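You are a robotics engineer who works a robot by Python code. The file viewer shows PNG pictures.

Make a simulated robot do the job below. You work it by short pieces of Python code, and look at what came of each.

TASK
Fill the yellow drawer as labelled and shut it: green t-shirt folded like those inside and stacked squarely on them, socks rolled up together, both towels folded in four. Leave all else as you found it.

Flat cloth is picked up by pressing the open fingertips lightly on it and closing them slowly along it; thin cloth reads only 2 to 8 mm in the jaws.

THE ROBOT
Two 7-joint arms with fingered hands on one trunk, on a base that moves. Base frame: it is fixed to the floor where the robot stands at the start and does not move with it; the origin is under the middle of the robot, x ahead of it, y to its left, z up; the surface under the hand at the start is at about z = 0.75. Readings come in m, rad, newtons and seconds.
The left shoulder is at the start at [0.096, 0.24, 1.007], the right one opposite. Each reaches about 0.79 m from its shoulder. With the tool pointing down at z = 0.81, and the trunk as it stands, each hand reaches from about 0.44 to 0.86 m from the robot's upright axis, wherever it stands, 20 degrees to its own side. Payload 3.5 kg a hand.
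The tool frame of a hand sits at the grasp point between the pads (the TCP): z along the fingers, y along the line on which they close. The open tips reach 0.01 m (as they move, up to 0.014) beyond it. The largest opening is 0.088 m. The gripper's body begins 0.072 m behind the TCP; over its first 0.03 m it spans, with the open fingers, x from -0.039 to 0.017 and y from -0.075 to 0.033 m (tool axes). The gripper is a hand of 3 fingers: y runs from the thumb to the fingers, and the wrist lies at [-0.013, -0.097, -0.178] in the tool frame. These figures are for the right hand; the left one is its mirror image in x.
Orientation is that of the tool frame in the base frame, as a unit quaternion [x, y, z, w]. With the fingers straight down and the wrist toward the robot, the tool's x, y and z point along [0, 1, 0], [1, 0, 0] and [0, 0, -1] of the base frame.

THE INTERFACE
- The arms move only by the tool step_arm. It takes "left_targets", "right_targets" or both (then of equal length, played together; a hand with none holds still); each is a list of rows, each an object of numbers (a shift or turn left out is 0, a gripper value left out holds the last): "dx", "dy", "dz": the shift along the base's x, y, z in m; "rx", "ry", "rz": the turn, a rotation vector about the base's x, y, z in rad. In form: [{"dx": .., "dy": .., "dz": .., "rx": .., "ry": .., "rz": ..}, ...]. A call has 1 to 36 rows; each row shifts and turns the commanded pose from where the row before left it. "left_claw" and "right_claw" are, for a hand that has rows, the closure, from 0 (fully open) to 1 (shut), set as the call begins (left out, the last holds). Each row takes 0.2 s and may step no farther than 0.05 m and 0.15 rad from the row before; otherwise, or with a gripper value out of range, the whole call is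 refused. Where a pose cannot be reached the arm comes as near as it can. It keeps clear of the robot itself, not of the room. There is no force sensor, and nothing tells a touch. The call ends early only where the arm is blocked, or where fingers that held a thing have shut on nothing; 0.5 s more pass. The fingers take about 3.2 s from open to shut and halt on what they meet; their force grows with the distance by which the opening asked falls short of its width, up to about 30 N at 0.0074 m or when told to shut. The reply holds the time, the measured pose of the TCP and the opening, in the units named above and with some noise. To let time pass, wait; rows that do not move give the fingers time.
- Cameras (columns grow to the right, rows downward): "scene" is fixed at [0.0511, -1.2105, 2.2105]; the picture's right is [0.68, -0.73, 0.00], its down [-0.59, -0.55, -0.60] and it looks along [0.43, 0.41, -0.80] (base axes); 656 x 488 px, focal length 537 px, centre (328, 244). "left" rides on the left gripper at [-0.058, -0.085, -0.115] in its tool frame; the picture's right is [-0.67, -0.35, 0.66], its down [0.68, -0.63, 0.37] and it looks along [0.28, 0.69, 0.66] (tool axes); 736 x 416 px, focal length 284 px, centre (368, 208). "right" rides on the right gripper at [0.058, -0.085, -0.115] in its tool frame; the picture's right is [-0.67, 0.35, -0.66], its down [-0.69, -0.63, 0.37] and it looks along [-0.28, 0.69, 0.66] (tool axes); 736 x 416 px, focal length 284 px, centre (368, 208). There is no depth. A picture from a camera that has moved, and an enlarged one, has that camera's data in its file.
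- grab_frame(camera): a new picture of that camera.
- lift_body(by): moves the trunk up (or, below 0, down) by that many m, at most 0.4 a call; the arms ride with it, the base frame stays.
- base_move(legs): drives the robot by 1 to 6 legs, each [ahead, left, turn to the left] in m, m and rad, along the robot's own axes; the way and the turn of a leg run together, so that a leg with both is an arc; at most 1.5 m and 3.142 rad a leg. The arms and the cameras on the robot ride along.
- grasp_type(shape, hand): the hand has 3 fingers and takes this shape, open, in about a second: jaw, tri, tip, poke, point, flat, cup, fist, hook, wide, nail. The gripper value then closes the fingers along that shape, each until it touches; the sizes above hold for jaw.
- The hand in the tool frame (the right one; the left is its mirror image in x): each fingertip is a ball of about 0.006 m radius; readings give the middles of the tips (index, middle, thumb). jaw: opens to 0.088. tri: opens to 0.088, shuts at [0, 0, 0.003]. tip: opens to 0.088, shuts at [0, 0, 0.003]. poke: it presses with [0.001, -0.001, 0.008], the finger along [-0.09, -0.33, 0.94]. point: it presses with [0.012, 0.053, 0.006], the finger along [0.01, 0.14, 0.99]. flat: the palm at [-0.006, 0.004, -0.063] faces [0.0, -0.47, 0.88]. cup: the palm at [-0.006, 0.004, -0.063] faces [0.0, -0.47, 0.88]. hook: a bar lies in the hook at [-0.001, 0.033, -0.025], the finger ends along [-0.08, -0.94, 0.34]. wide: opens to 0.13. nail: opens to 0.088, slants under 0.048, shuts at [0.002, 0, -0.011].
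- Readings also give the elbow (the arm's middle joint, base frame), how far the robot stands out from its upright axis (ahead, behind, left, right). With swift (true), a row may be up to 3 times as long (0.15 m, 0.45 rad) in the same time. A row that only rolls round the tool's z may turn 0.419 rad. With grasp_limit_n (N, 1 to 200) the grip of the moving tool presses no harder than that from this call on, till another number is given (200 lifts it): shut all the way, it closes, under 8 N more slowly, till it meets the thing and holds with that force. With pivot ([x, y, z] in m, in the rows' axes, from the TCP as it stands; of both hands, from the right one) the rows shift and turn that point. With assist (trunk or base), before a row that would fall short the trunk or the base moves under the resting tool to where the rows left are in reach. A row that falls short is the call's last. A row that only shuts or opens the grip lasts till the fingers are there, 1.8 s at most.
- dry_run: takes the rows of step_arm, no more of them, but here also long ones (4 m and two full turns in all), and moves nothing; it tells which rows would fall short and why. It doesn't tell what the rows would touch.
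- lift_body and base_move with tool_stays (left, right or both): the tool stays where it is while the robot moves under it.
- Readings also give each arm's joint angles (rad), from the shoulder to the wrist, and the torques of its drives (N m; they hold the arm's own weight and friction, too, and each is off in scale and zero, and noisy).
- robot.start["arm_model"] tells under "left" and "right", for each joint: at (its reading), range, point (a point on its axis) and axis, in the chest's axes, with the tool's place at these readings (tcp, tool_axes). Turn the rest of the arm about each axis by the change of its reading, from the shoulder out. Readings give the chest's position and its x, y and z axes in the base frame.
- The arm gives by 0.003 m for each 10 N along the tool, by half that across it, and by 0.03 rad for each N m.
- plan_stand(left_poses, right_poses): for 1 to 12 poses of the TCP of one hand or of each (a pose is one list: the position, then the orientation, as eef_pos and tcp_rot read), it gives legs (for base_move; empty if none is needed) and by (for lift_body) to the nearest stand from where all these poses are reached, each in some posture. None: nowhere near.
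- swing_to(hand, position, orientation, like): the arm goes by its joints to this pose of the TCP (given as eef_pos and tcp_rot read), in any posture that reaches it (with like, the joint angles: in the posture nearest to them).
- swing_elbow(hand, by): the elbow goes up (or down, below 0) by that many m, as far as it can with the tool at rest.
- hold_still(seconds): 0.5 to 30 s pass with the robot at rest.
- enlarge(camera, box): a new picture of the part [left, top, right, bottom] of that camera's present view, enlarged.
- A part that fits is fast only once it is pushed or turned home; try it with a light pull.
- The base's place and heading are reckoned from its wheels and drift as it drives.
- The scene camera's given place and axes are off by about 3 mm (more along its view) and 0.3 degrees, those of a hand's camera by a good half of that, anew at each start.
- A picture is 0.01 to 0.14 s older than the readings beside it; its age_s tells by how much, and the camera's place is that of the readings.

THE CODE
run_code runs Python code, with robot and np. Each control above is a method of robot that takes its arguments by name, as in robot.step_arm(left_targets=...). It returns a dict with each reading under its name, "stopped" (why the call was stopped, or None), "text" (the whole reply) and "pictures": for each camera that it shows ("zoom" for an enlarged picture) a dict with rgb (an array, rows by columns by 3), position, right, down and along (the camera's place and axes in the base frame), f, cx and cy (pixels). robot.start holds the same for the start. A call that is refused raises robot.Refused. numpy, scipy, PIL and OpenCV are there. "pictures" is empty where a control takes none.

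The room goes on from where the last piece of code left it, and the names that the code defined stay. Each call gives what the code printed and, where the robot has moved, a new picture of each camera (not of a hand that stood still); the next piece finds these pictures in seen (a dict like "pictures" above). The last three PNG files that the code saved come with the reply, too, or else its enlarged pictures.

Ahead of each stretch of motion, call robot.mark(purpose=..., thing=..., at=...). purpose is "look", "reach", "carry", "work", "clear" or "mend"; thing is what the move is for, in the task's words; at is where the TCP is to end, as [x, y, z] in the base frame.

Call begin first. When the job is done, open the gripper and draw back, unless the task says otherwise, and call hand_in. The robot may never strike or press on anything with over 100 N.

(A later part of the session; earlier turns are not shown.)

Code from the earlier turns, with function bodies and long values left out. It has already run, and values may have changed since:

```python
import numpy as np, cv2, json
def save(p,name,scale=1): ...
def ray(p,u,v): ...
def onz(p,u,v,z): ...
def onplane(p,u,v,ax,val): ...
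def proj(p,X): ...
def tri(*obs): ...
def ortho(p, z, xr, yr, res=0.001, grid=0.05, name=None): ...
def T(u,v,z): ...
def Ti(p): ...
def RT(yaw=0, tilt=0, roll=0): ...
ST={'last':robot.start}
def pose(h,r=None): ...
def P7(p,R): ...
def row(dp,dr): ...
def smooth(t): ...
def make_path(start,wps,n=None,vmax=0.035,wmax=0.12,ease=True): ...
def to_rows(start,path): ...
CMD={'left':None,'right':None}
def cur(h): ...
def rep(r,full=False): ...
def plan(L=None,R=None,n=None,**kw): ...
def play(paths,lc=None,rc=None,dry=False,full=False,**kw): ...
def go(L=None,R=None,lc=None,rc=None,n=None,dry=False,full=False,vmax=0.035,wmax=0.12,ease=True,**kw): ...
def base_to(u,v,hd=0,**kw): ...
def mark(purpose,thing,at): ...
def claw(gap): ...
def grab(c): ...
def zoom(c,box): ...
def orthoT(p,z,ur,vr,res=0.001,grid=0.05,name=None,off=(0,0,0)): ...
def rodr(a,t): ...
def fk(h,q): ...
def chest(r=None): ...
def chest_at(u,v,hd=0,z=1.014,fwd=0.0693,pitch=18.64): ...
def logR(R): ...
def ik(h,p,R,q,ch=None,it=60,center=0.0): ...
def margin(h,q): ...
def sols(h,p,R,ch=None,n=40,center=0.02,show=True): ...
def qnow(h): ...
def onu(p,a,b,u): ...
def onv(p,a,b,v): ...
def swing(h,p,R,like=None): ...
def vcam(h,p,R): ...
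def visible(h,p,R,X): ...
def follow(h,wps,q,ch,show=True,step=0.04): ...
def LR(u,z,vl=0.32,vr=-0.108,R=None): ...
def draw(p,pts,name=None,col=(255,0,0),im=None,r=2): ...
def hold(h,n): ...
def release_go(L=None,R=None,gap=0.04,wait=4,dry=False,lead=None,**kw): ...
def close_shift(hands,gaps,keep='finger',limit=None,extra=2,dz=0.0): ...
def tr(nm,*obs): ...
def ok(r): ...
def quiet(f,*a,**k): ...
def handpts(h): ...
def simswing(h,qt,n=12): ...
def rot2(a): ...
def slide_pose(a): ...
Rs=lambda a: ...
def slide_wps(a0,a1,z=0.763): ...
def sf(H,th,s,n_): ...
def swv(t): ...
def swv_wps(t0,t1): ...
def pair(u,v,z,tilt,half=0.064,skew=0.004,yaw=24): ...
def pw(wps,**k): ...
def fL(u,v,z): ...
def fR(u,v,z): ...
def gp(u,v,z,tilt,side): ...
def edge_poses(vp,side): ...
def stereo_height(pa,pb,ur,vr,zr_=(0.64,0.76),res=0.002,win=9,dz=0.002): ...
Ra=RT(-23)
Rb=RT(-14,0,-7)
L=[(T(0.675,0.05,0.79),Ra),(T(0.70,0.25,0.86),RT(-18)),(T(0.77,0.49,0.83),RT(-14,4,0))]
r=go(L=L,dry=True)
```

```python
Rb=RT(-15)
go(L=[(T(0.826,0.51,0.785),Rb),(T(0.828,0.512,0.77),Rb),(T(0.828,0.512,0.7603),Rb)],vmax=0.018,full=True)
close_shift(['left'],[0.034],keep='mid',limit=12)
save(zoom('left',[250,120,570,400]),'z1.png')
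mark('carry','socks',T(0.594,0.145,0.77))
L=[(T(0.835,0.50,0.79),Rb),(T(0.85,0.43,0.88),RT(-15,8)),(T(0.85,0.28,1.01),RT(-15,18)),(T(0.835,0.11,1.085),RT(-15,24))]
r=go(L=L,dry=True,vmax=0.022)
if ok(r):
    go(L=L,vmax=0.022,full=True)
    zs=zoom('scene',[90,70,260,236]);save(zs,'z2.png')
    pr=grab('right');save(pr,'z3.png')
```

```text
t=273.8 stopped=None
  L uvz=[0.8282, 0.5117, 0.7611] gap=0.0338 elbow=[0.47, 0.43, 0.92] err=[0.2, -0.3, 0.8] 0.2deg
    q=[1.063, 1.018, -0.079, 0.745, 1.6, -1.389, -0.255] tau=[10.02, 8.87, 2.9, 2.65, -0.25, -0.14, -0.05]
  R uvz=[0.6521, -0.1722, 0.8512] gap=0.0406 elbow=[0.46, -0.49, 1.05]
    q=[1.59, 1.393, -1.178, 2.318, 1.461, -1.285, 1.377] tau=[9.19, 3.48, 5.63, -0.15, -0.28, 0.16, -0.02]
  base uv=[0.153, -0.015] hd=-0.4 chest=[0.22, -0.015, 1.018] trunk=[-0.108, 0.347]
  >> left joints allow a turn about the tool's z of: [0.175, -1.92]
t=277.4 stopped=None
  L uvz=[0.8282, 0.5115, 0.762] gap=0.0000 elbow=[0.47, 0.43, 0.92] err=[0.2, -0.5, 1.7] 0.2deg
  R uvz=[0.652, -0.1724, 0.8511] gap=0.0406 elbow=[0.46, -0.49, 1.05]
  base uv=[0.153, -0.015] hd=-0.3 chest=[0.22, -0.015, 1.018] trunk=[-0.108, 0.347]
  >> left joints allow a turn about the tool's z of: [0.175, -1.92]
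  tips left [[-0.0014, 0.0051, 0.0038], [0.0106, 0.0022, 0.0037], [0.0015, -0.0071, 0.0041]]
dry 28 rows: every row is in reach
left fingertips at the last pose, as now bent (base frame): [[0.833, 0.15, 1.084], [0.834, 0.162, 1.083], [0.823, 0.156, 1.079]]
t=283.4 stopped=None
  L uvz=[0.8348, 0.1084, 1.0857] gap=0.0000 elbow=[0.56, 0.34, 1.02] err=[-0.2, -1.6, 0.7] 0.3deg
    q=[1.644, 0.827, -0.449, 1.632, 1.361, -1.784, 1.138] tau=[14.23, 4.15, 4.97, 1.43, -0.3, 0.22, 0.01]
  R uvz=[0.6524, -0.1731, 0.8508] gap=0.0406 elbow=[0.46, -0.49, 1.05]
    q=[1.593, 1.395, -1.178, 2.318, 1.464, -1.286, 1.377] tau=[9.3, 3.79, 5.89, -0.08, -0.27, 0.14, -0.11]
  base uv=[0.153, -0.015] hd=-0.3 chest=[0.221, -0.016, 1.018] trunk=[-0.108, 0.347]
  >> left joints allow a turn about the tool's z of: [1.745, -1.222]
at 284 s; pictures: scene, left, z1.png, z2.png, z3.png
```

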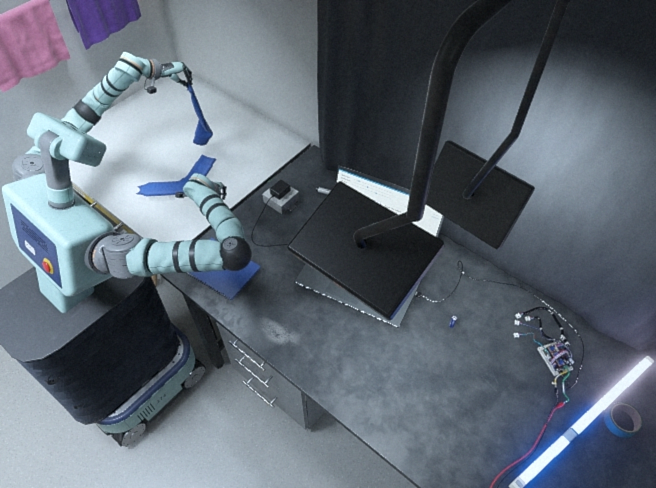

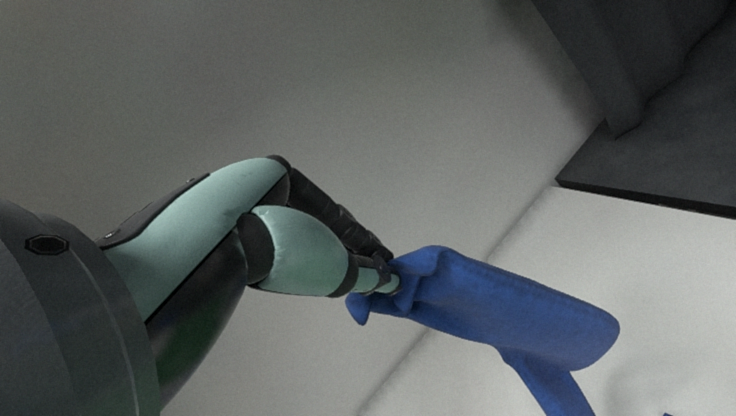

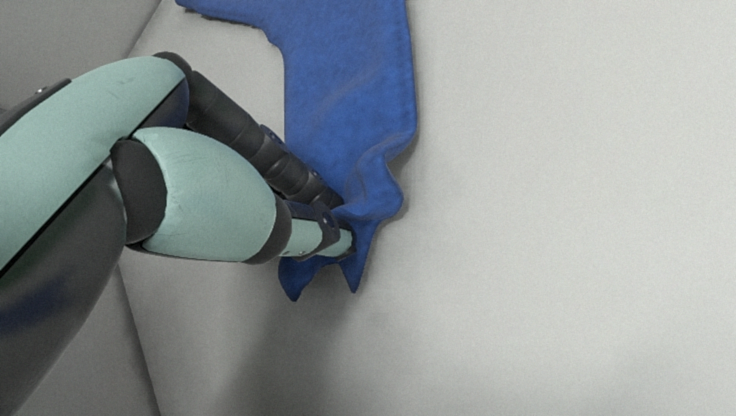

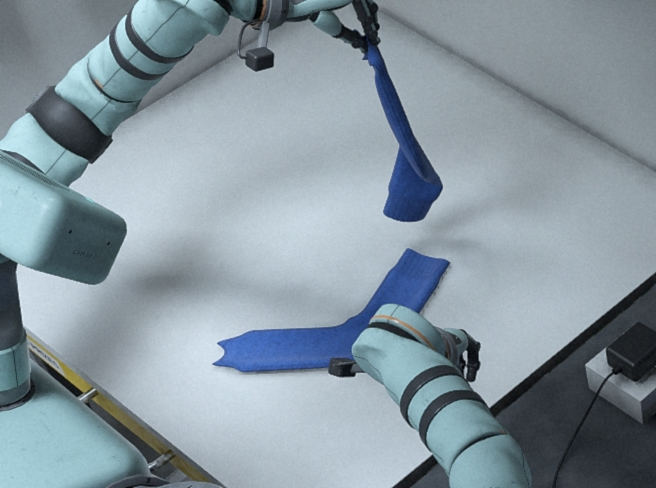

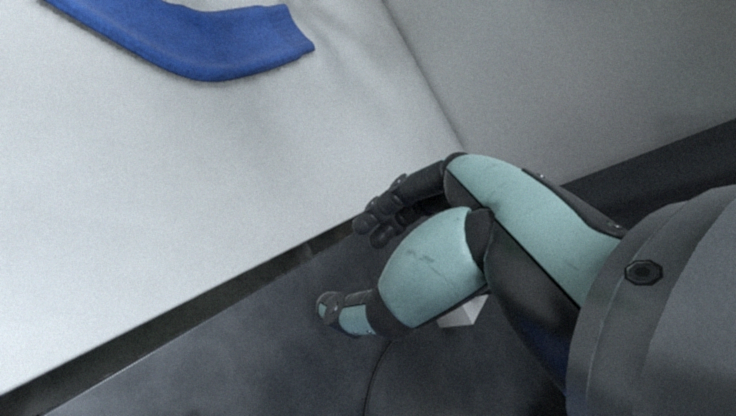

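```python
import inspect
ps=grab('scene'); pl_=grab('left'); pr_=grab('right')
save(ps,'s.png'); save(pl_,'l.png'); save(pr_,'r.png')
```

```text
at 287 s; pictures: s.png, l.png, r.png
```

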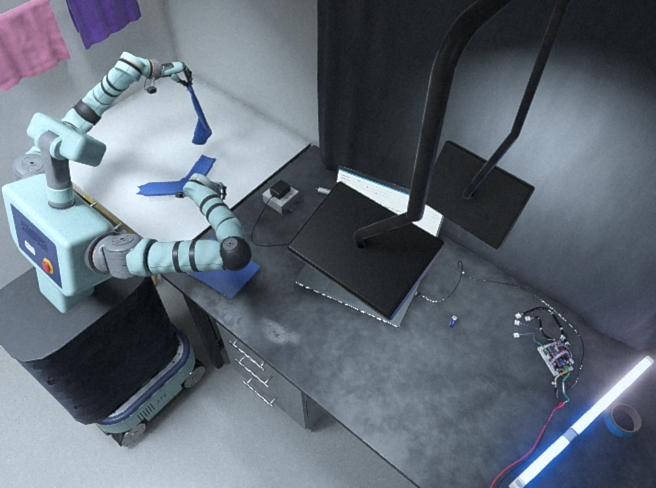

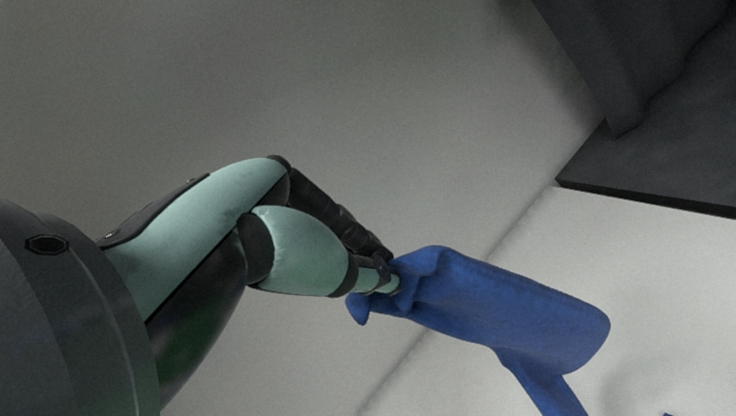

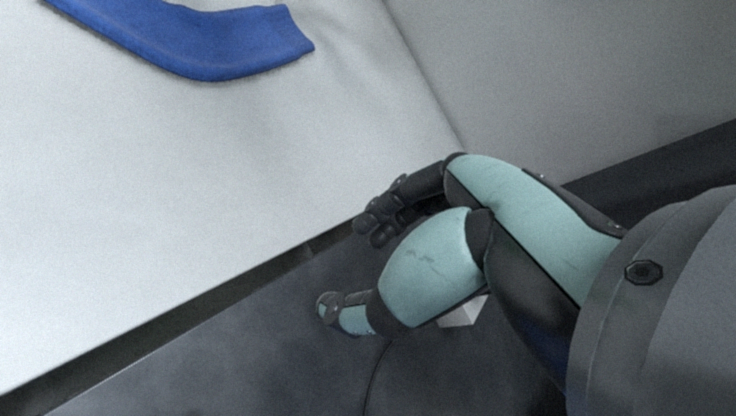

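```python
z1=zoom('scene',[130,60,250,210]); save(z1,'z1.png')
z2=zoom('left',[400,200,736,416]); save(z2,'z2.png')
print(z1['rgb'].shape,z2['rgb'].shape)
r=ST['last']; rep(r,True)
```

```text
(488, 656, 3) (416, 736, 3)
t=283.4 stopped=None
  L uvz=[0.8348, 0.1084, 1.0857] gap=0.0000 elbow=[0.56, 0.34, 1.02] err=[-0.2, -1.6, 0.7] 0.3deg
    q=[1.644, 0.827, -0.449, 1.632, 1.361, -1.784, 1.138] tau=[14.23, 4.15, 4.97, 1.43, -0.3, 0.22, 0.01]
  R uvz=[0.6524, -0.1731, 0.8508] gap=0.0406 elbow=[0.46, -0.49, 1.05]
    q=[1.593, 1.395, -1.178, 2.318, 1.464, -1.286, 1.377] tau=[9.3, 3.79, 5.89, -0.08, -0.27, 0.14, -0.11]
  base uv=[0.153, -0.015] hd=-0.3 chest=[0.221, -0.016, 1.018] trunk=[-0.108, 0.347]
  >> left joints allow a turn about the tool's z of: [1.745, -1.222]
at 287 s; pictures: z1.png, z2.png
```

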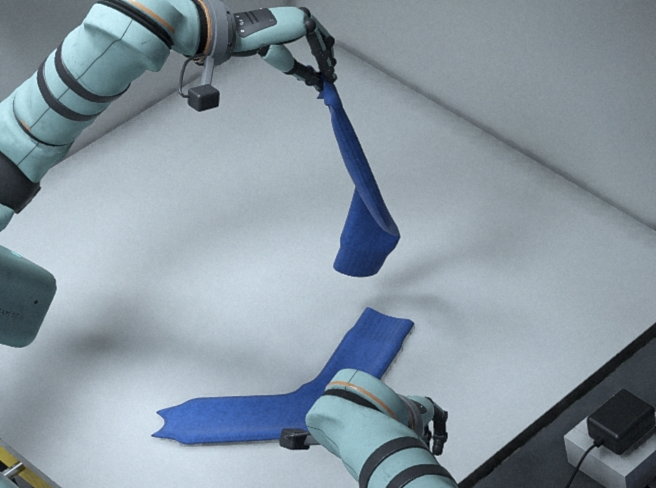

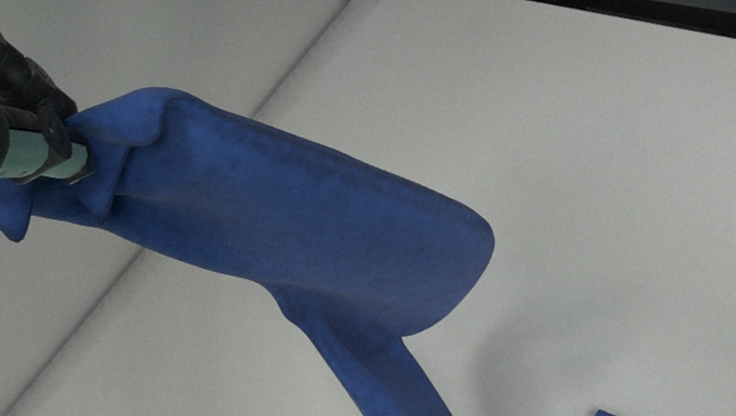

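```python
tr('heel',(z1,398,236),(z2,490,245))
tr('inner',(z1,356,188),(z2,268,284))
for z in (0.76,0.775,0.79,0.805,0.82):
    print(z,np.round(Ti(onz(z1,335,266,z)),3),np.round(Ti(onz(z1,375,273,z)),3))
print('A cuff',np.round(Ti(onz(z1,367,307,0.753)),3),np.round(Ti(onz(z1,413,322,0.753)),3))
z3=zoom('scene',[175,105,235,175]); save(z3,'z3.png')
im=orthoT(z1,0.752,(0.45,1.0),(-0.1,0.35),res=0.001,name='o.png')
```

```text
heel [0.8367 0.0497 0.9067] [0.0001, 0.0001]
inner [0.8497 0.1148 0.9445] [0.0123, 0.0123]
0.76 [0.847 0.21  0.76 ] [0.87  0.164 0.76 ]
0.775 [0.838 0.195 0.775] [0.861 0.15  0.775]
0.79 [0.829 0.181 0.79 ] [0.852 0.136 0.79 ]
0.805 [0.82  0.166 0.805] [0.843 0.121 0.805]
0.82 [0.812 0.151 0.82 ] [0.833 0.107 0.82 ]
A cuff [0.829 0.134 0.753] [0.847 0.074 0.753]
at 287 s; pictures: z3.png, o.png
```

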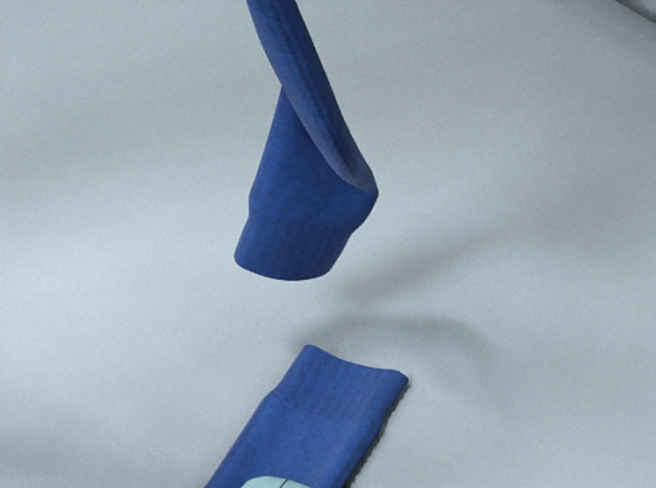

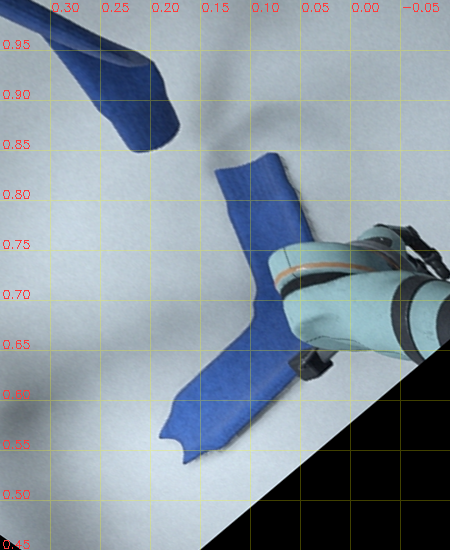

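```python
CAM={'left':dict(pos=[-0.058,-0.085,-0.115],right=[-0.67,-0.35,0.66],down=[0.68,-0.63,0.37],along=[0.28,0.69,0.66]),
     'right':dict(pos=[0.058,-0.085,-0.115],right=[-0.67,0.35,-0.66],down=[-0.69,-0.63,0.37],along=[-0.28,0.69,0.66])}
def vcam(h,p,R):
    c=CAM[h];return dict(position=p+R.apply(c['pos']),right=R.apply(c['right']),down=R.apply(c['down']),along=R.apply(c['along']),f=284,cx=368,cy=208)
for yaw,tilt in((-30,24),(-30,14),(-30,5),(-35,10)):
    p=T(0.835,0.09,1.06);Rr=RT(yaw,tilt)
    print(yaw,tilt,np.round(proj(vcam('left',p,Rr),[T(0.83,0.12,0.78),T(0.8365,0.101,0.753),T(0.68,0.058,0.753)])).tolist())
    r=go(L=[(p,Rr)],dry=True)
print([ (j['range']) for j in robot.start['arm_model']['left']['joints']] if 'joints' in robot.start['arm_model']['left'] else robot.start['arm_model']['left'])
print(np.round(proj(pr_,[T(0.83,0.12,0.78),T(0.83,0.10,0.765)])))
```

```text
-30 24 [[616.0, 478.0], [630.0, 459.0], [1147.0, 680.0]]
dry 3 rows: every row is in reach
left fingertips at the last pose, as now bent (base frame): [[0.834, 0.129, 1.059], [0.838, 0.139, 1.058], [0.825, 0.137, 1.054]]
-30 14 [[573.0, 413.0], [583.0, 395.0], [910.0, 504.0]]
dry 4 rows: every row is in reach
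left fingertips at the last pose, as now bent (base frame): [[0.833, 0.129, 1.058], [0.837, 0.139, 1.057], [0.824, 0.137, 1.055]]
-30 5 [[542.0, 368.0], [549.0, 351.0], [792.0, 414.0]]
dry 5 rows: every row is in reach
left fingertips at the last pose, as now bent (base frame): [[0.833, 0.13, 1.057], [0.837, 0.14, 1.057], [0.824, 0.138, 1.056]]
-35 10 [[562.0, 393.0], [568.0, 375.0], [845.0, 435.0]]
dry 5 rows: every row is in reach
left fingertips at the last pose, as now bent (base frame): [[0.833, 0.129, 1.057], [0.838, 0.139, 1.057], [0.824, 0.138, 1.055]]
{'at': [-0.43616, 1.52734, 1.0006, 2.44049, 1.7736, -1.47637, 1.22103], 'range': [[-1.15192, 2.96706], [-0.40143, 2.56563], [-2.56563, 2.56563], [0.03491, 2.51327], [-2.86234, 2.86234], [-2.86234, 2.86234], [-3.00197, 3.00197]], 'point': [[0.0358, 0.172, 0.0004], [0.0273, 0.2388, 0.0023], [0.0145, 0.3282, 0.0011], [0.0082, 0.5405, 0.0144], [0.0821, 0.4999, 0.0601], [0.2064, 0.3687, 0.1317], [0.2519, 0.3687, 0.1008]], 'axis': [[0.0014, -0.9551, -0.2964], [0.9078, 0.1255, -0.4001], [0.1425, -0.9897, 0.0129], [0.5513, 0.0686, -0.8315], [-0.6392, 0.6753, -0.3681], [-0.8707, -0.2971, -0.392], [-0.8271, -0.0013, 0.562]], 'slides': [False, False, False, False, False, False, False], 'tcp': [0.3554, 0.3562, -0.0055], 'tool_axes': [[-0.0009, 1.0, 0.001], [0.9466, 0.0005, 0.3223], [0.3223, 0.0013, -0.9466]]}
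[[299.  -5.]
 [301.  20.]]
at 287 s; pictures: scene
```

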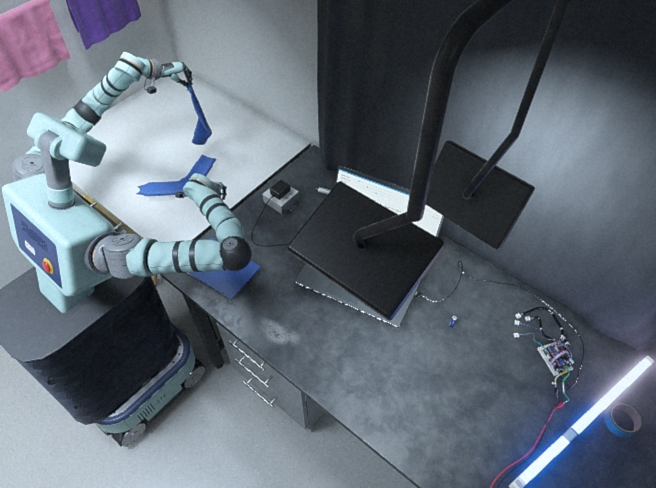

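```python
mark('carry','sock',T(0.58,0.148,0.77))
go(L=[(T(0.84,0.085,1.058),RT(-32,6))],n=8)
z1=zoom('scene',[150,85,250,205]); save(z1,'z1.png')
z2=zoom('left',[430,240,736,416]); save(z2,'z2.png')
z3=zoom('right',[160,0,400,135]); save(z3,'z3.png')
```

```text
t=289.4 stopped=None
  L uvz=[0.84, 0.0834, 1.0586] gap=0.0000 elbow=[0.57, 0.29, 1.04] err=[0.0, -1.6, 0.6] 0.3deg
  R uvz=[0.6524, -0.173, 0.8508] gap=0.0406 elbow=[0.46, -0.49, 1.05]
  base uv=[0.153, -0.015] hd=-0.3 chest=[0.221, -0.016, 1.018] trunk=[-0.108, 0.347]
  >> left joints allow a turn about the tool's z of: [0.873, -1.92]
at 290 s; pictures: scene, left, z1.png, z2.png, z3.png
```

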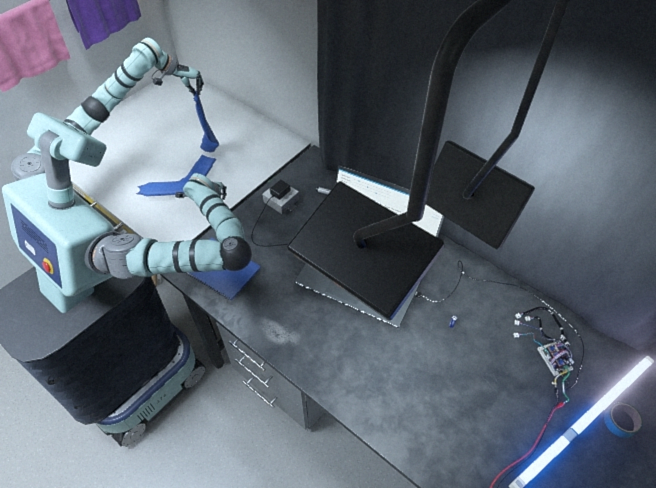

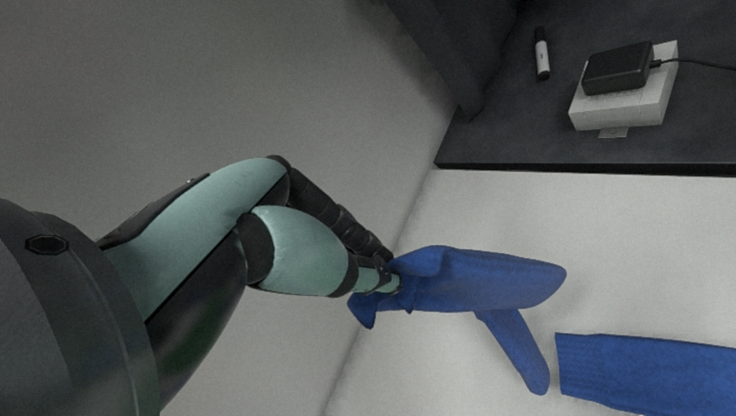

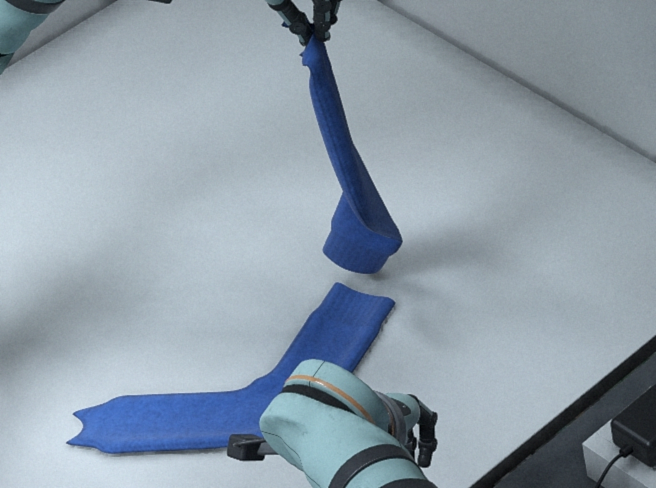

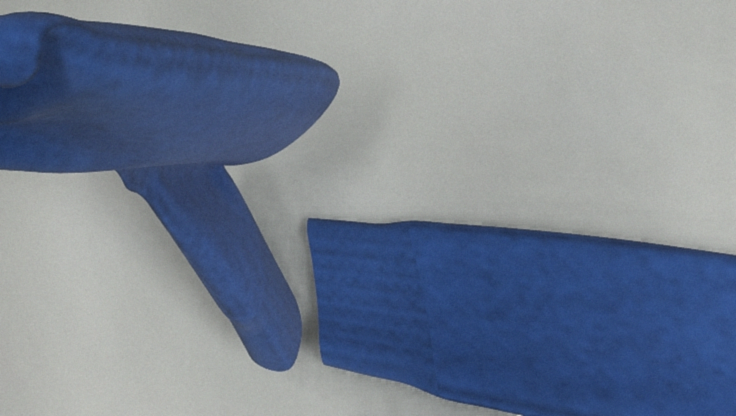

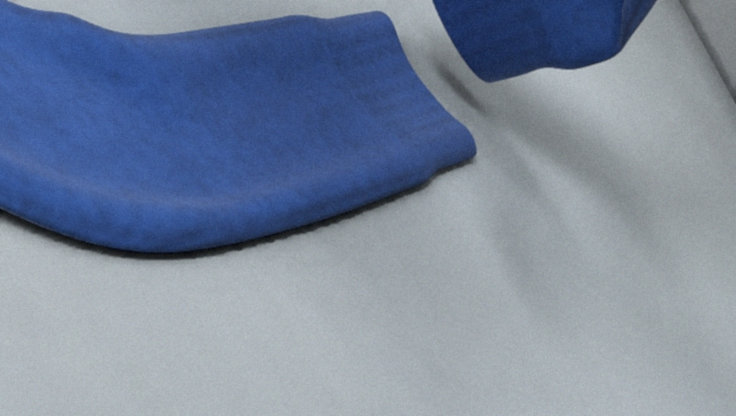

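```python
tr('cuffR',(z1,374,272),(z3,490,81))
tr('cuffL',(z1,324,251),(z2,272,370))
tr('heel',(z1,401,243),(z2,338,80))
tr('A cuffL',(z1,336,283),(z2,323,364),(z3,385,13))
tr('A cuffR',(z1,394,300),(z2,309,219),(z3,476,152))
tr('step',(z1,388,259),(z3,618,52))
z4=zoom('scene',[190,125,230,165]); save(z4,'z4.png')
z5=zoom('right',[280,0,400,68]); save(z5,'z5.png')
```

```text
cuffR [0.8481 0.0916 0.7746] [0.0044, 0.0044]
cuffL [0.8271 0.1369 0.7929] [0.0008, 0.0008]
heel [0.8234 0.0196 0.8694] [0.0076, 0.0076]
A cuffL [0.8219 0.1257 0.7609] [0.0013, 0.0027, 0.0018]
A cuffR [0.8441 0.0703 0.7549] [0.0026, 0.001, 0.0018]
step [0.8302 0.0397 0.8371] [0.0026, 0.0026]
at 290 s; pictures: z4.png, z5.png
```

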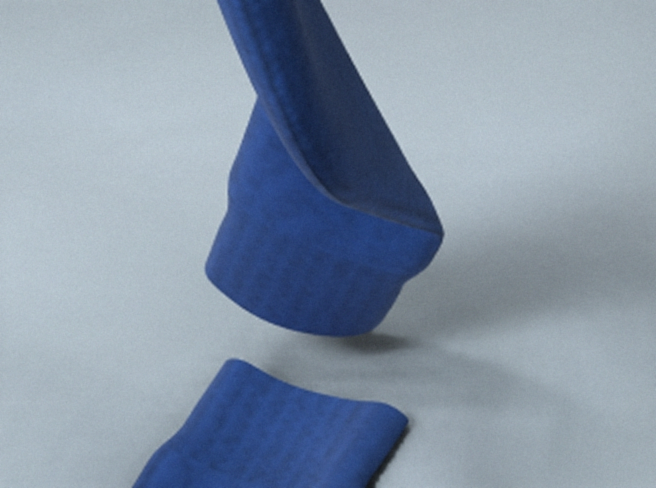

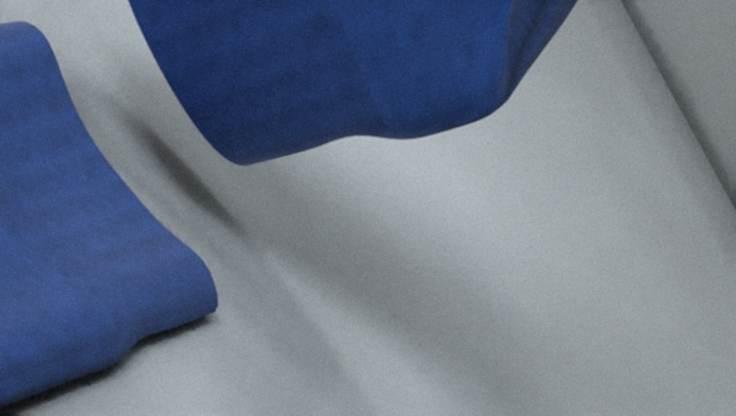

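```python
W=[(T(0.836,0.068,1.040),RT(-32,6)),(T(0.775,0.068,1.002),RT(-30,6)),(T(0.715,0.072,0.945),RT(-28,6)),(T(0.675,0.082,0.90),RT(-26,6))]
r=go(L=W,dry=True)
if ok(r): go(L=W,vmax=0.018)
z1=zoom('scene',[130,100,250,220]); save(z1,'z1.png')
```

```text
dry 8 rows: every row is in reach
left fingertips at the last pose, as now bent (base frame): [[0.674, 0.113, 0.897], [0.676, 0.124, 0.897], [0.664, 0.12, 0.896]]
t=294.0 stopped=None
  L uvz=[0.6749, 0.081, 0.9003] gap=0.0000 elbow=[0.51, 0.4, 0.94] err=[-0.1, -1.0, 0.3] 0.2deg
  R uvz=[0.6526, -0.1727, 0.8508] gap=0.0406 elbow=[0.46, -0.49, 1.05]
  base uv=[0.153, -0.015] hd=-0.3 chest=[0.221, -0.016, 1.018] trunk=[-0.108, 0.347]
  >> left joints allow a turn about the tool's z of: [2.094, -1.047]
at 294 s; pictures: scene, left, z1.png
```

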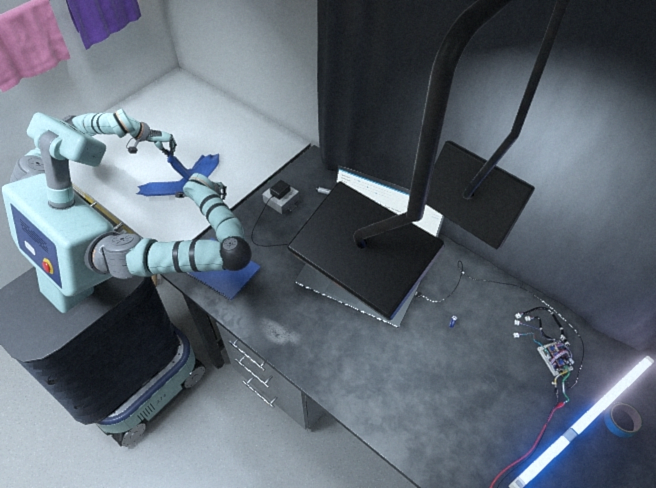

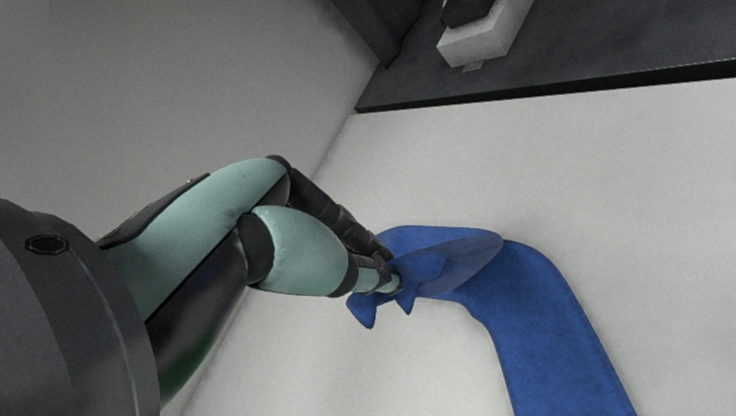

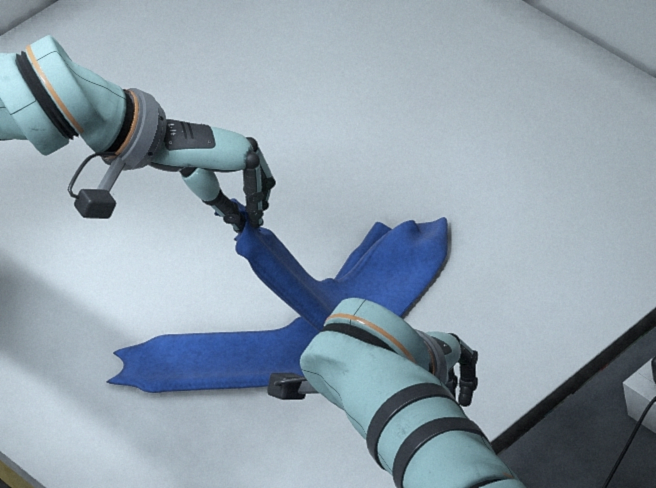

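```python
pr_=grab('right'); save(pr_,'r.png')
z2=zoom('right',[0,0,400,226]); save(z2,'z2.png')
z3=zoom('scene',[175,140,235,200]); save(z3,'z3.png')
```

```text
at 294 s; pictures: r.png, z2.png, z3.png
```

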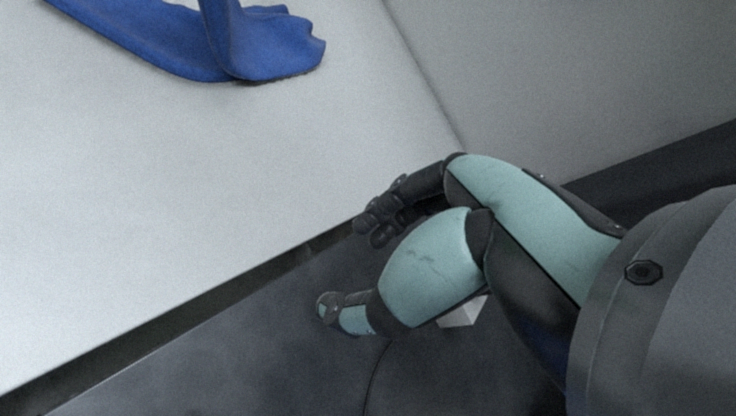

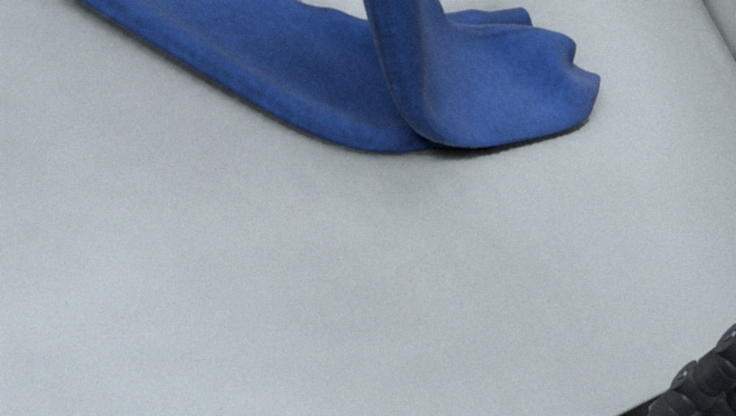

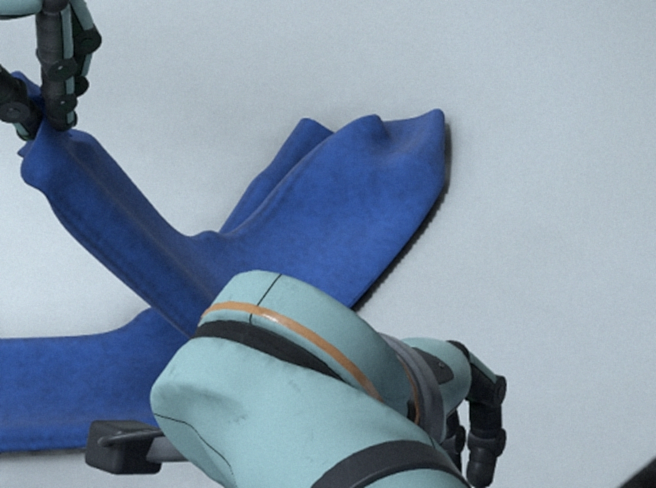

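```python
W=[(T(0.635,0.082,0.898),RT(-26,6)),(T(0.60,0.098,0.872),RT(-26,6))]
r=go(L=W,dry=True)
if ok(r): go(L=W,vmax=0.018)
z2=zoom('right',[0,0,400,226]); save(z2,'z2.png')
z1=zoom('scene',[130,120,230,220]); save(z1,'z1.png')
im=orthoT(z1,0.76,(0.45,0.95),(-0.05,0.3),res=0.001,name='o.png')
```

```text
dry 3 rows: every row is in reach
left fingertips at the last pose, as now bent (base frame): [[0.598, 0.125, 0.869], [0.601, 0.136, 0.869], [0.588, 0.132, 0.868]]
t=296.4 stopped=None
  L uvz=[0.5998, 0.0966, 0.8718] gap=0.0000 elbow=[0.48, 0.38, 0.86] err=[-0.2, -1.4, -0.2] 0.4deg
  R uvz=[0.6523, -0.1727, 0.8508] gap=0.0406 elbow=[0.46, -0.49, 1.05]
  base uv=[0.153, -0.015] hd=-0.3 chest=[0.22, -0.016, 1.019] trunk=[-0.108, 0.347]
  >> left joints allow a turn about the tool's z of: [2.269, 0.0]
at 296 s; pictures: scene, left, z2.png, z1.png, o.png
```

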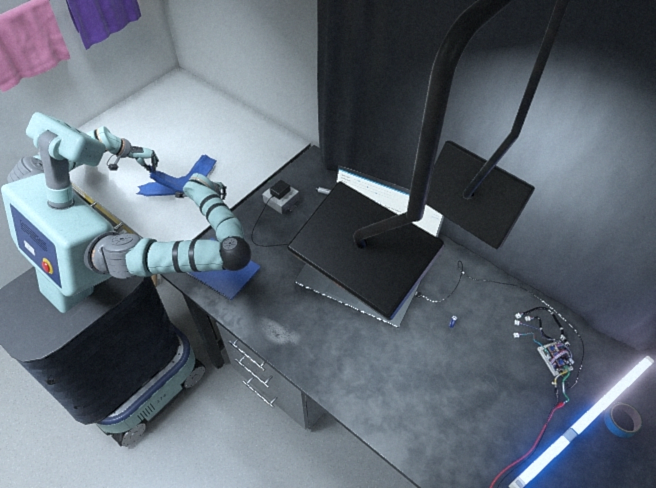

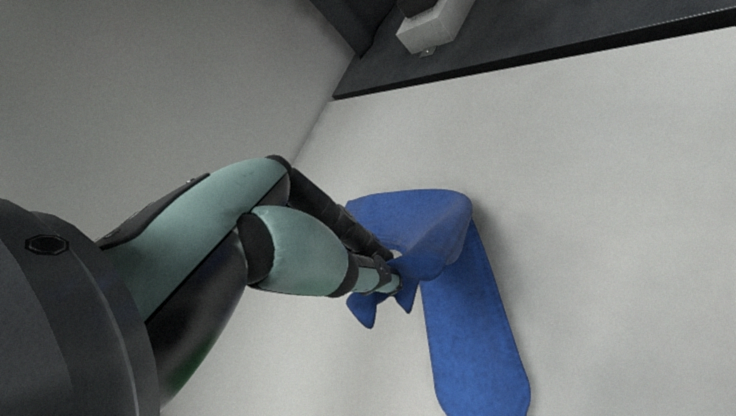

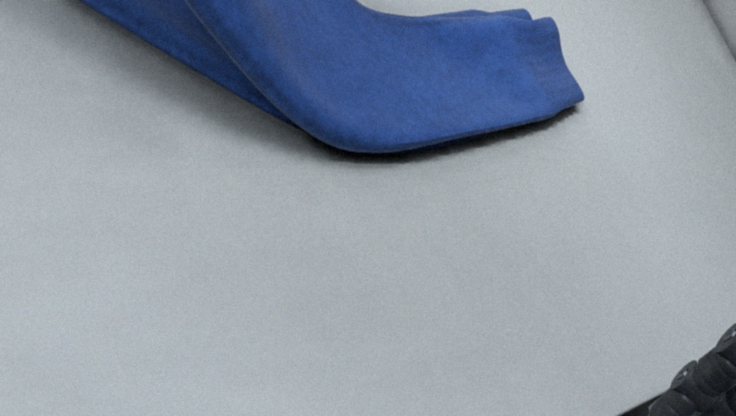

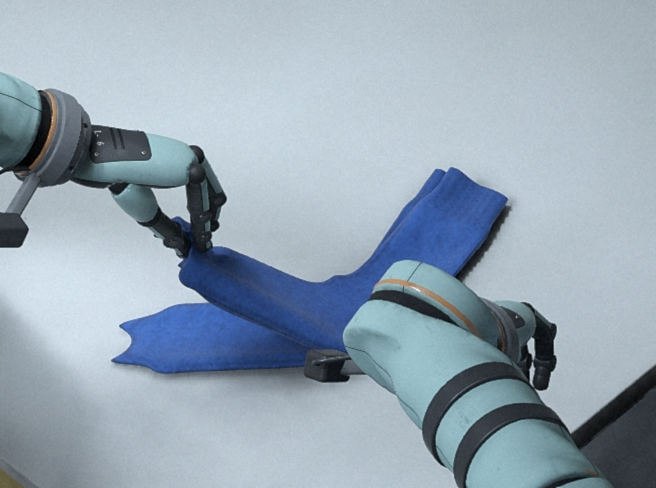

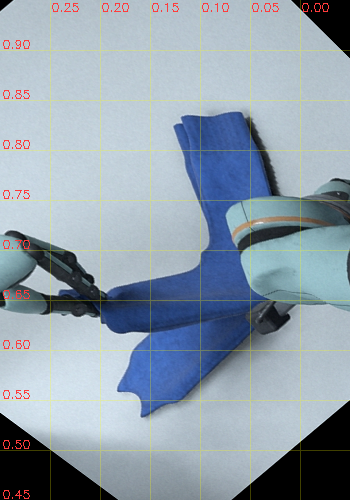

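```python
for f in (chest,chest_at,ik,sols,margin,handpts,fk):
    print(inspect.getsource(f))
print(qnow('left'),qnow('right'))
print(ST['last']['text'])
```

```text
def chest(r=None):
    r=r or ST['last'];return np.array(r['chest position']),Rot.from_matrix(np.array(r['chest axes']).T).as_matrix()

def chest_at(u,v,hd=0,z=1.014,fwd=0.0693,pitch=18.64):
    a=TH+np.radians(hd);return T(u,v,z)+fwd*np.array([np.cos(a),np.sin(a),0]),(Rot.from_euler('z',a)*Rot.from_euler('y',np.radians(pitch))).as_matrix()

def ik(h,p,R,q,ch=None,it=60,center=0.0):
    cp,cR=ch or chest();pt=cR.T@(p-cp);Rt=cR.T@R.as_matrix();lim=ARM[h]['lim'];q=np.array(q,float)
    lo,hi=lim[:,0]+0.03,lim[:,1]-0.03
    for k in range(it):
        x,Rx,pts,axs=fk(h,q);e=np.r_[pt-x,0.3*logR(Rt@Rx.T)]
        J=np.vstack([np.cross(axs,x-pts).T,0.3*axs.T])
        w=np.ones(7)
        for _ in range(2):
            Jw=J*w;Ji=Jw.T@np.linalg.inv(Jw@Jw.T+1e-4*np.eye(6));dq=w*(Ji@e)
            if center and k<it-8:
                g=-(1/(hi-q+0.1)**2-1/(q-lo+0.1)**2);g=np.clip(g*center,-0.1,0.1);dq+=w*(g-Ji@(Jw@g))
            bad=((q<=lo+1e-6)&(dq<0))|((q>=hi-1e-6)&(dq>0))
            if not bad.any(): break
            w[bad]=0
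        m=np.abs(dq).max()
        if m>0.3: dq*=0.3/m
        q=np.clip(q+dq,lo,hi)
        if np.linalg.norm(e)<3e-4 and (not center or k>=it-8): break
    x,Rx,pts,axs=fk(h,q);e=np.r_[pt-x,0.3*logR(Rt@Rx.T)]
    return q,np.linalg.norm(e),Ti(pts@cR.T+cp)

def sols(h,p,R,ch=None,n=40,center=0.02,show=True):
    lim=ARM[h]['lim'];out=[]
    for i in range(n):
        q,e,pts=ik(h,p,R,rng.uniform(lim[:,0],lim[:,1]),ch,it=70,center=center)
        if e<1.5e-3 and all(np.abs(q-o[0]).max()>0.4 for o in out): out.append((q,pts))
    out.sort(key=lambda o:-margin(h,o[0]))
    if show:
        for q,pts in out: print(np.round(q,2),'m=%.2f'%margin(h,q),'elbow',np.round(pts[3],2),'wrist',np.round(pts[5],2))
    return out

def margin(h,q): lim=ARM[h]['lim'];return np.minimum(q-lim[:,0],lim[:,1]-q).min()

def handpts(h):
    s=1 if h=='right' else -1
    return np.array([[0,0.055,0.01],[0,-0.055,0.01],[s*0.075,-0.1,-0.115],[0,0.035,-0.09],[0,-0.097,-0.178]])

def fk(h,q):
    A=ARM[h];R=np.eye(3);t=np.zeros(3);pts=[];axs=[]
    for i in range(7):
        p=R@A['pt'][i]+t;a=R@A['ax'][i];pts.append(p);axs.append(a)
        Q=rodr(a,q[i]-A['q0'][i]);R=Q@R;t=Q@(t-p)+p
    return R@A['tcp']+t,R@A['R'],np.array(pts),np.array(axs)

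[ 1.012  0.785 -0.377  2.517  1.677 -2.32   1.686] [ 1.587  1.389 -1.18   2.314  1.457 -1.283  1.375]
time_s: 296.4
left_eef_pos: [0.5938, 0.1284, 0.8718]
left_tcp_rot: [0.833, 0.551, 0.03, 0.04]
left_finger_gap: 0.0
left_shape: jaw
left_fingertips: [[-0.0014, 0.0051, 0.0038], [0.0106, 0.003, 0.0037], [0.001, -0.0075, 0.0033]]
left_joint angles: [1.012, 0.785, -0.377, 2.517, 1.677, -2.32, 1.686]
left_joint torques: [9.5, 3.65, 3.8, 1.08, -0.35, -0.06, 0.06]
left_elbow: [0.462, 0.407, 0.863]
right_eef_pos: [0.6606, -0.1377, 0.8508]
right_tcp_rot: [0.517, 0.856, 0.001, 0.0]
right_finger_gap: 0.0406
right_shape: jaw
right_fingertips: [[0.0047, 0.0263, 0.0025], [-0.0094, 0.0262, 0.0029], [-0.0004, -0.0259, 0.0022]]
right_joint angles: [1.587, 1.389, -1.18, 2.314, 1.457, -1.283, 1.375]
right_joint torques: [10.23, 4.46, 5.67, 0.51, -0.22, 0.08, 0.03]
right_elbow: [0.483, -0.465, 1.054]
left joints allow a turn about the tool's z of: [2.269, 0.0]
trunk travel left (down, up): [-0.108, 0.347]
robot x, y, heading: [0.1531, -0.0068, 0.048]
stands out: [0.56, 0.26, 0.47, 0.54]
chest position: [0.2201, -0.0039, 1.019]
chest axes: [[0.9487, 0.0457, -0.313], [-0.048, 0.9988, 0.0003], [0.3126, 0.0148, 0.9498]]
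at 296 s; pictures: none, as the robot has not moved
```

```python
qL=qnow('left')
def flipw(c,yaw,t0,t1,w=0.045):
    d=np.array([np.cos(np.radians(yaw)),np.sin(np.radians(yaw))]);c=np.array(c)
    return [((*(c-d*w*0.8),0.772),RT(yaw,t0)),((*(c),0.80),RT(yaw,(t0+t1)/2)),((*(c+d*w*0.7),0.785),RT(yaw,t1))]
for bu in (0.05,0.1,0.153):
  for cz in (1.02,1.1,1.18):
    ch=chest_at(bu,-0.015,z=cz)
    s=''
    for c,yaw in(((0.58,0.145),-42),((0.66,0.075),-35),((0.72,0.07),10),((0.80,0.09),15)):
        for t1 in(-45,-65):
            o=follow('left',flipw(c,yaw,36,t1),qL,ch,show=False)
            s+=' | %s'%(' '.join('%.0f'%(x[0]*1000) for x in o))+' ez%.2f'%min(x[3][3][2] for x in o)
    print(bu,cz,s)
```

```text
0.05 1.02  | 0 0 0 ez0.74 | 0 0 0 ez0.74 | 0 0 2 ez0.76 | 0 0 93 ez0.76 | 0 0 54 ez0.79 | 0 0 116 ez0.79 | 0 0 132 ez0.81 | 0 0 193 ez0.81
0.05 1.1  | 0 0 0 ez0.84 | 0 0 0 ez0.84 | 0 0 15 ez0.84 | 0 0 98 ez0.84 | 0 0 67 ez0.84 | 0 0 145 ez0.84 | 0 0 131 ez0.87 | 0 4 215 ez0.87
0.05 1.18  | 0 0 0 ez0.94 | 0 0 7 ez0.94 | 0 0 36 ez0.92 | 0 0 113 ez0.92 | 0 0 85 ez0.91 | 0 0 160 ez0.91 | 0 0 152 ez0.94 | 0 27 226 ez0.94
0.1 1.02  | 0 0 0 ez0.73 | 0 0 0 ez0.73 | 0 0 0 ez0.75 | 0 0 24 ez0.75 | 0 0 0 ez0.78 | 0 0 89 ez0.78 | 0 0 82 ez0.80 | 0 0 165 ez0.80
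0.1 1.1  | 0 0 0 ez0.82 | 0 0 0 ez0.82 | 0 0 0 ez0.83 | 0 0 43 ez0.83 | 0 0 15 ez0.83 | 0 0 85 ez0.83 | 0 0 88 ez0.85 | 0 0 166 ez0.85
0.1 1.18  | 0 0 0 ez0.93 | 0 0 0 ez0.93 | 0 0 0 ez0.91 | 0 0 68 ez0.91 | 0 0 35 ez0.90 | 0 0 111 ez0.90 | 0 0 105 ez0.92 | 0 0 178 ez0.92
0.153 1.02  | 3 17 0 ez0.81 | 3 18 0 ez0.82 | 0 0 0 ez0.73 | 0 0 0 ez0.73 | 0 0 0 ez0.76 | 0 0 18 ez0.76 | 0 0 22 ez0.78 | 0 0 94 ez0.78
0.153 1.1  | 0 0 0 ez0.83 | 0 0 0 ez0.83 | 0 0 0 ez0.82 | 0 0 0 ez0.82 | 0 0 0 ez0.82 | 0 0 37 ez0.82 | 0 0 36 ez0.84 | 0 0 113 ez0.84
0.153 1.18  | 0 0 0 ez0.91 | 0 0 0 ez0.92 | 0 0 0 ez0.90 | 0 0 16 ez0.90 | 0 0 0 ez0.89 | 0 0 61 ez0.89 | 0 0 56 ez0.90 | 0 0 129 ez0.90
at 296 s; pictures: none, as the robot has not moved
```

```python
r=robot.lift_body(by=0.09,tool_stays='both'); CMD['left']=CMD['right']=None; rep(r,True)
W=[(T(0.582,0.128,0.825),RT(-28,4)),(T(0.574,0.148,0.782),RT(-30,0))]
r=go(L=W,dry=True)
if ok(r): go(L=W,vmax=0.02,full=True)
z1=zoom('scene',[120,120,220,220]); save(z1,'z1.png')
z2=zoom('left',[280,150,640,416]); save(z2,'z2.png')
```

```text
t=298.3 stopped=None
  L uvz=[0.5993, 0.0963, 0.8715] gap=0.0000 elbow=[0.37, 0.36, 0.88]
    q=[0.562, 0.579, -0.435, 2.309, 1.087, -1.901, 1.103] tau=[8.02, 3.44, 3.64, 3.62, -0.23, 0.17, 0.03]
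  R uvz=[0.6523, -0.1722, 0.8501] gap=0.0406 elbow=[0.44, -0.47, 1.1]
    q=[1.283, 1.175, -1.314, 2.08, 1.117, -1.084, 1.304] tau=[11.02, 4.8, 6.26, 1.61, -0.31, 0.09, 0.04]
  base uv=[0.153, -0.015] hd=-0.3 chest=[0.178, -0.015, 1.12] trunk=[-0.198, 0.257]
dry 4 rows: every row is in reach
left fingertips at the last pose, as now bent (base frame): [[0.57, 0.175, 0.779], [0.573, 0.186, 0.779], [0.56, 0.182, 0.779]]
t=300.1 stopped=None
  L uvz=[0.5741, 0.1486, 0.7827] gap=0.0000 elbow=[0.3, 0.4, 0.88] err=[0.1, 0.6, 0.7] 0.3deg
    q=[0.325, 0.696, -0.422, 2.227, 1.0, -1.576, 0.787] tau=[5.57, 4.45, 3.96, 4.54, -0.05, 0.23, 0.0]
  R uvz=[0.6525, -0.1722, 0.8511] gap=0.0406 elbow=[0.44, -0.47, 1.1]
    q=[1.285, 1.176, -1.312, 2.084, 1.119, -1.086, 1.306] tau=[11.26, 4.67, 6.28, 1.62, -0.27, 0.11, -0.01]
  base uv=[0.153, -0.015] hd=-0.3 chest=[0.178, -0.015, 1.119] trunk=[-0.198, 0.257]
  >> left joints allow a turn about the tool's z of: [4.887, -1.396]
at 300 s; pictures: scene, left, z1.png, z2.png
```

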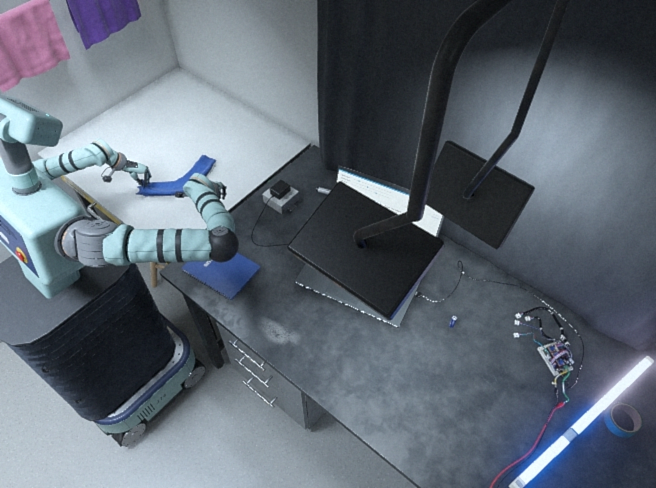

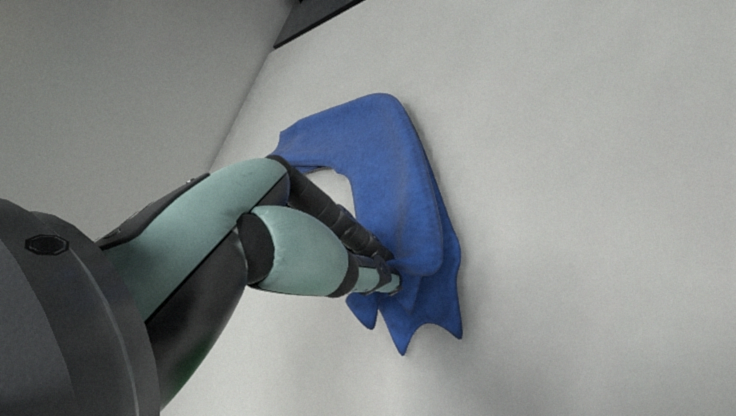

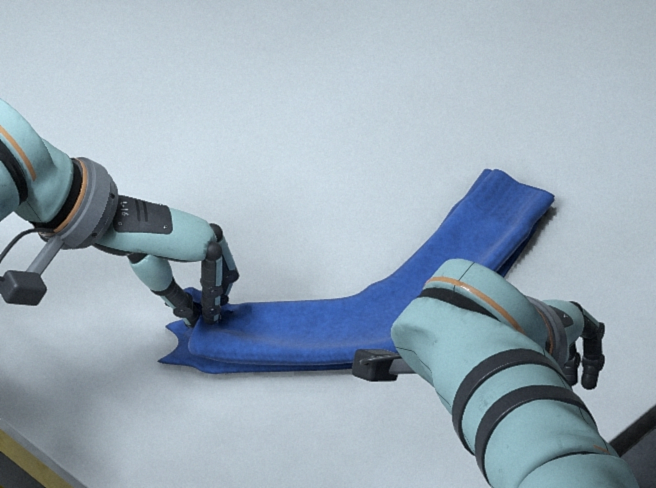

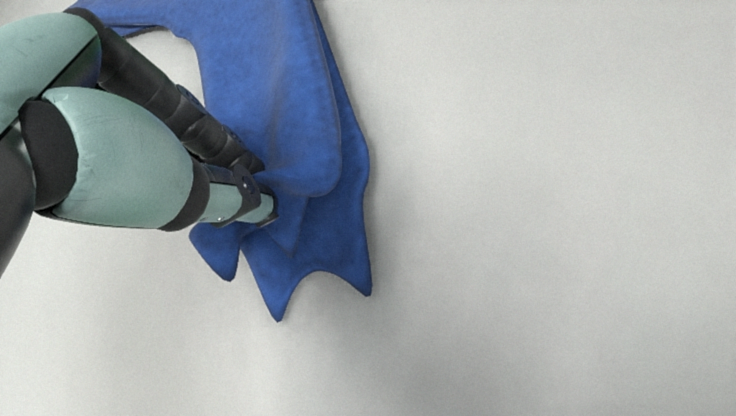

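```python
go(L=[(T(0.572,0.144,0.773),RT(-36,0))],n=3)
mark('clear','sock',T(0.535,0.18,0.82))
release_go(L=[(T(0.565,0.151,0.80),RT(-40,6)),(T(0.535,0.18,0.82),RT(-42,20))],gap=0.045,wait=5,vmax=0.02)
z1=zoom('scene',[115,150,185,220]); save(z1,'z1.png')
z2=zoom('left',[300,100,700,326]); save(z2,'z2.png')
```

```text
t=301.0 stopped=None
  L uvz=[0.5725, 0.144, 0.7744] gap=0.0000 elbow=[0.3, 0.41, 0.88] err=[0.5, 0.0, 1.4] 0.4deg
  R uvz=[0.6525, -0.1721, 0.8512] gap=0.0406 elbow=[0.44, -0.47, 1.1]
  base uv=[0.153, -0.015] hd=-0.3 chest=[0.178, -0.015, 1.119] trunk=[-0.198, 0.257]
  >> left joints allow a turn about the tool's z of: [4.712, -1.571]
t=304.4 stopped=None
  L uvz=[0.5358, 0.1798, 0.8211] gap=0.0447 elbow=[0.19, 0.45, 0.91] err=[0.8, -0.2, 1.1] 0.2deg
  R uvz=[0.6526, -0.1724, 0.8508] gap=0.0406 elbow=[0.44, -0.47, 1.1]
  base uv=[0.153, -0.015] hd=-0.3 chest=[0.178, -0.015, 1.119] trunk=[-0.198, 0.257]
  >> left joints allow a turn about the tool's z of: [4.363, -0.698]
at 304 s; pictures: scene, left, z1.png, z2.png
```

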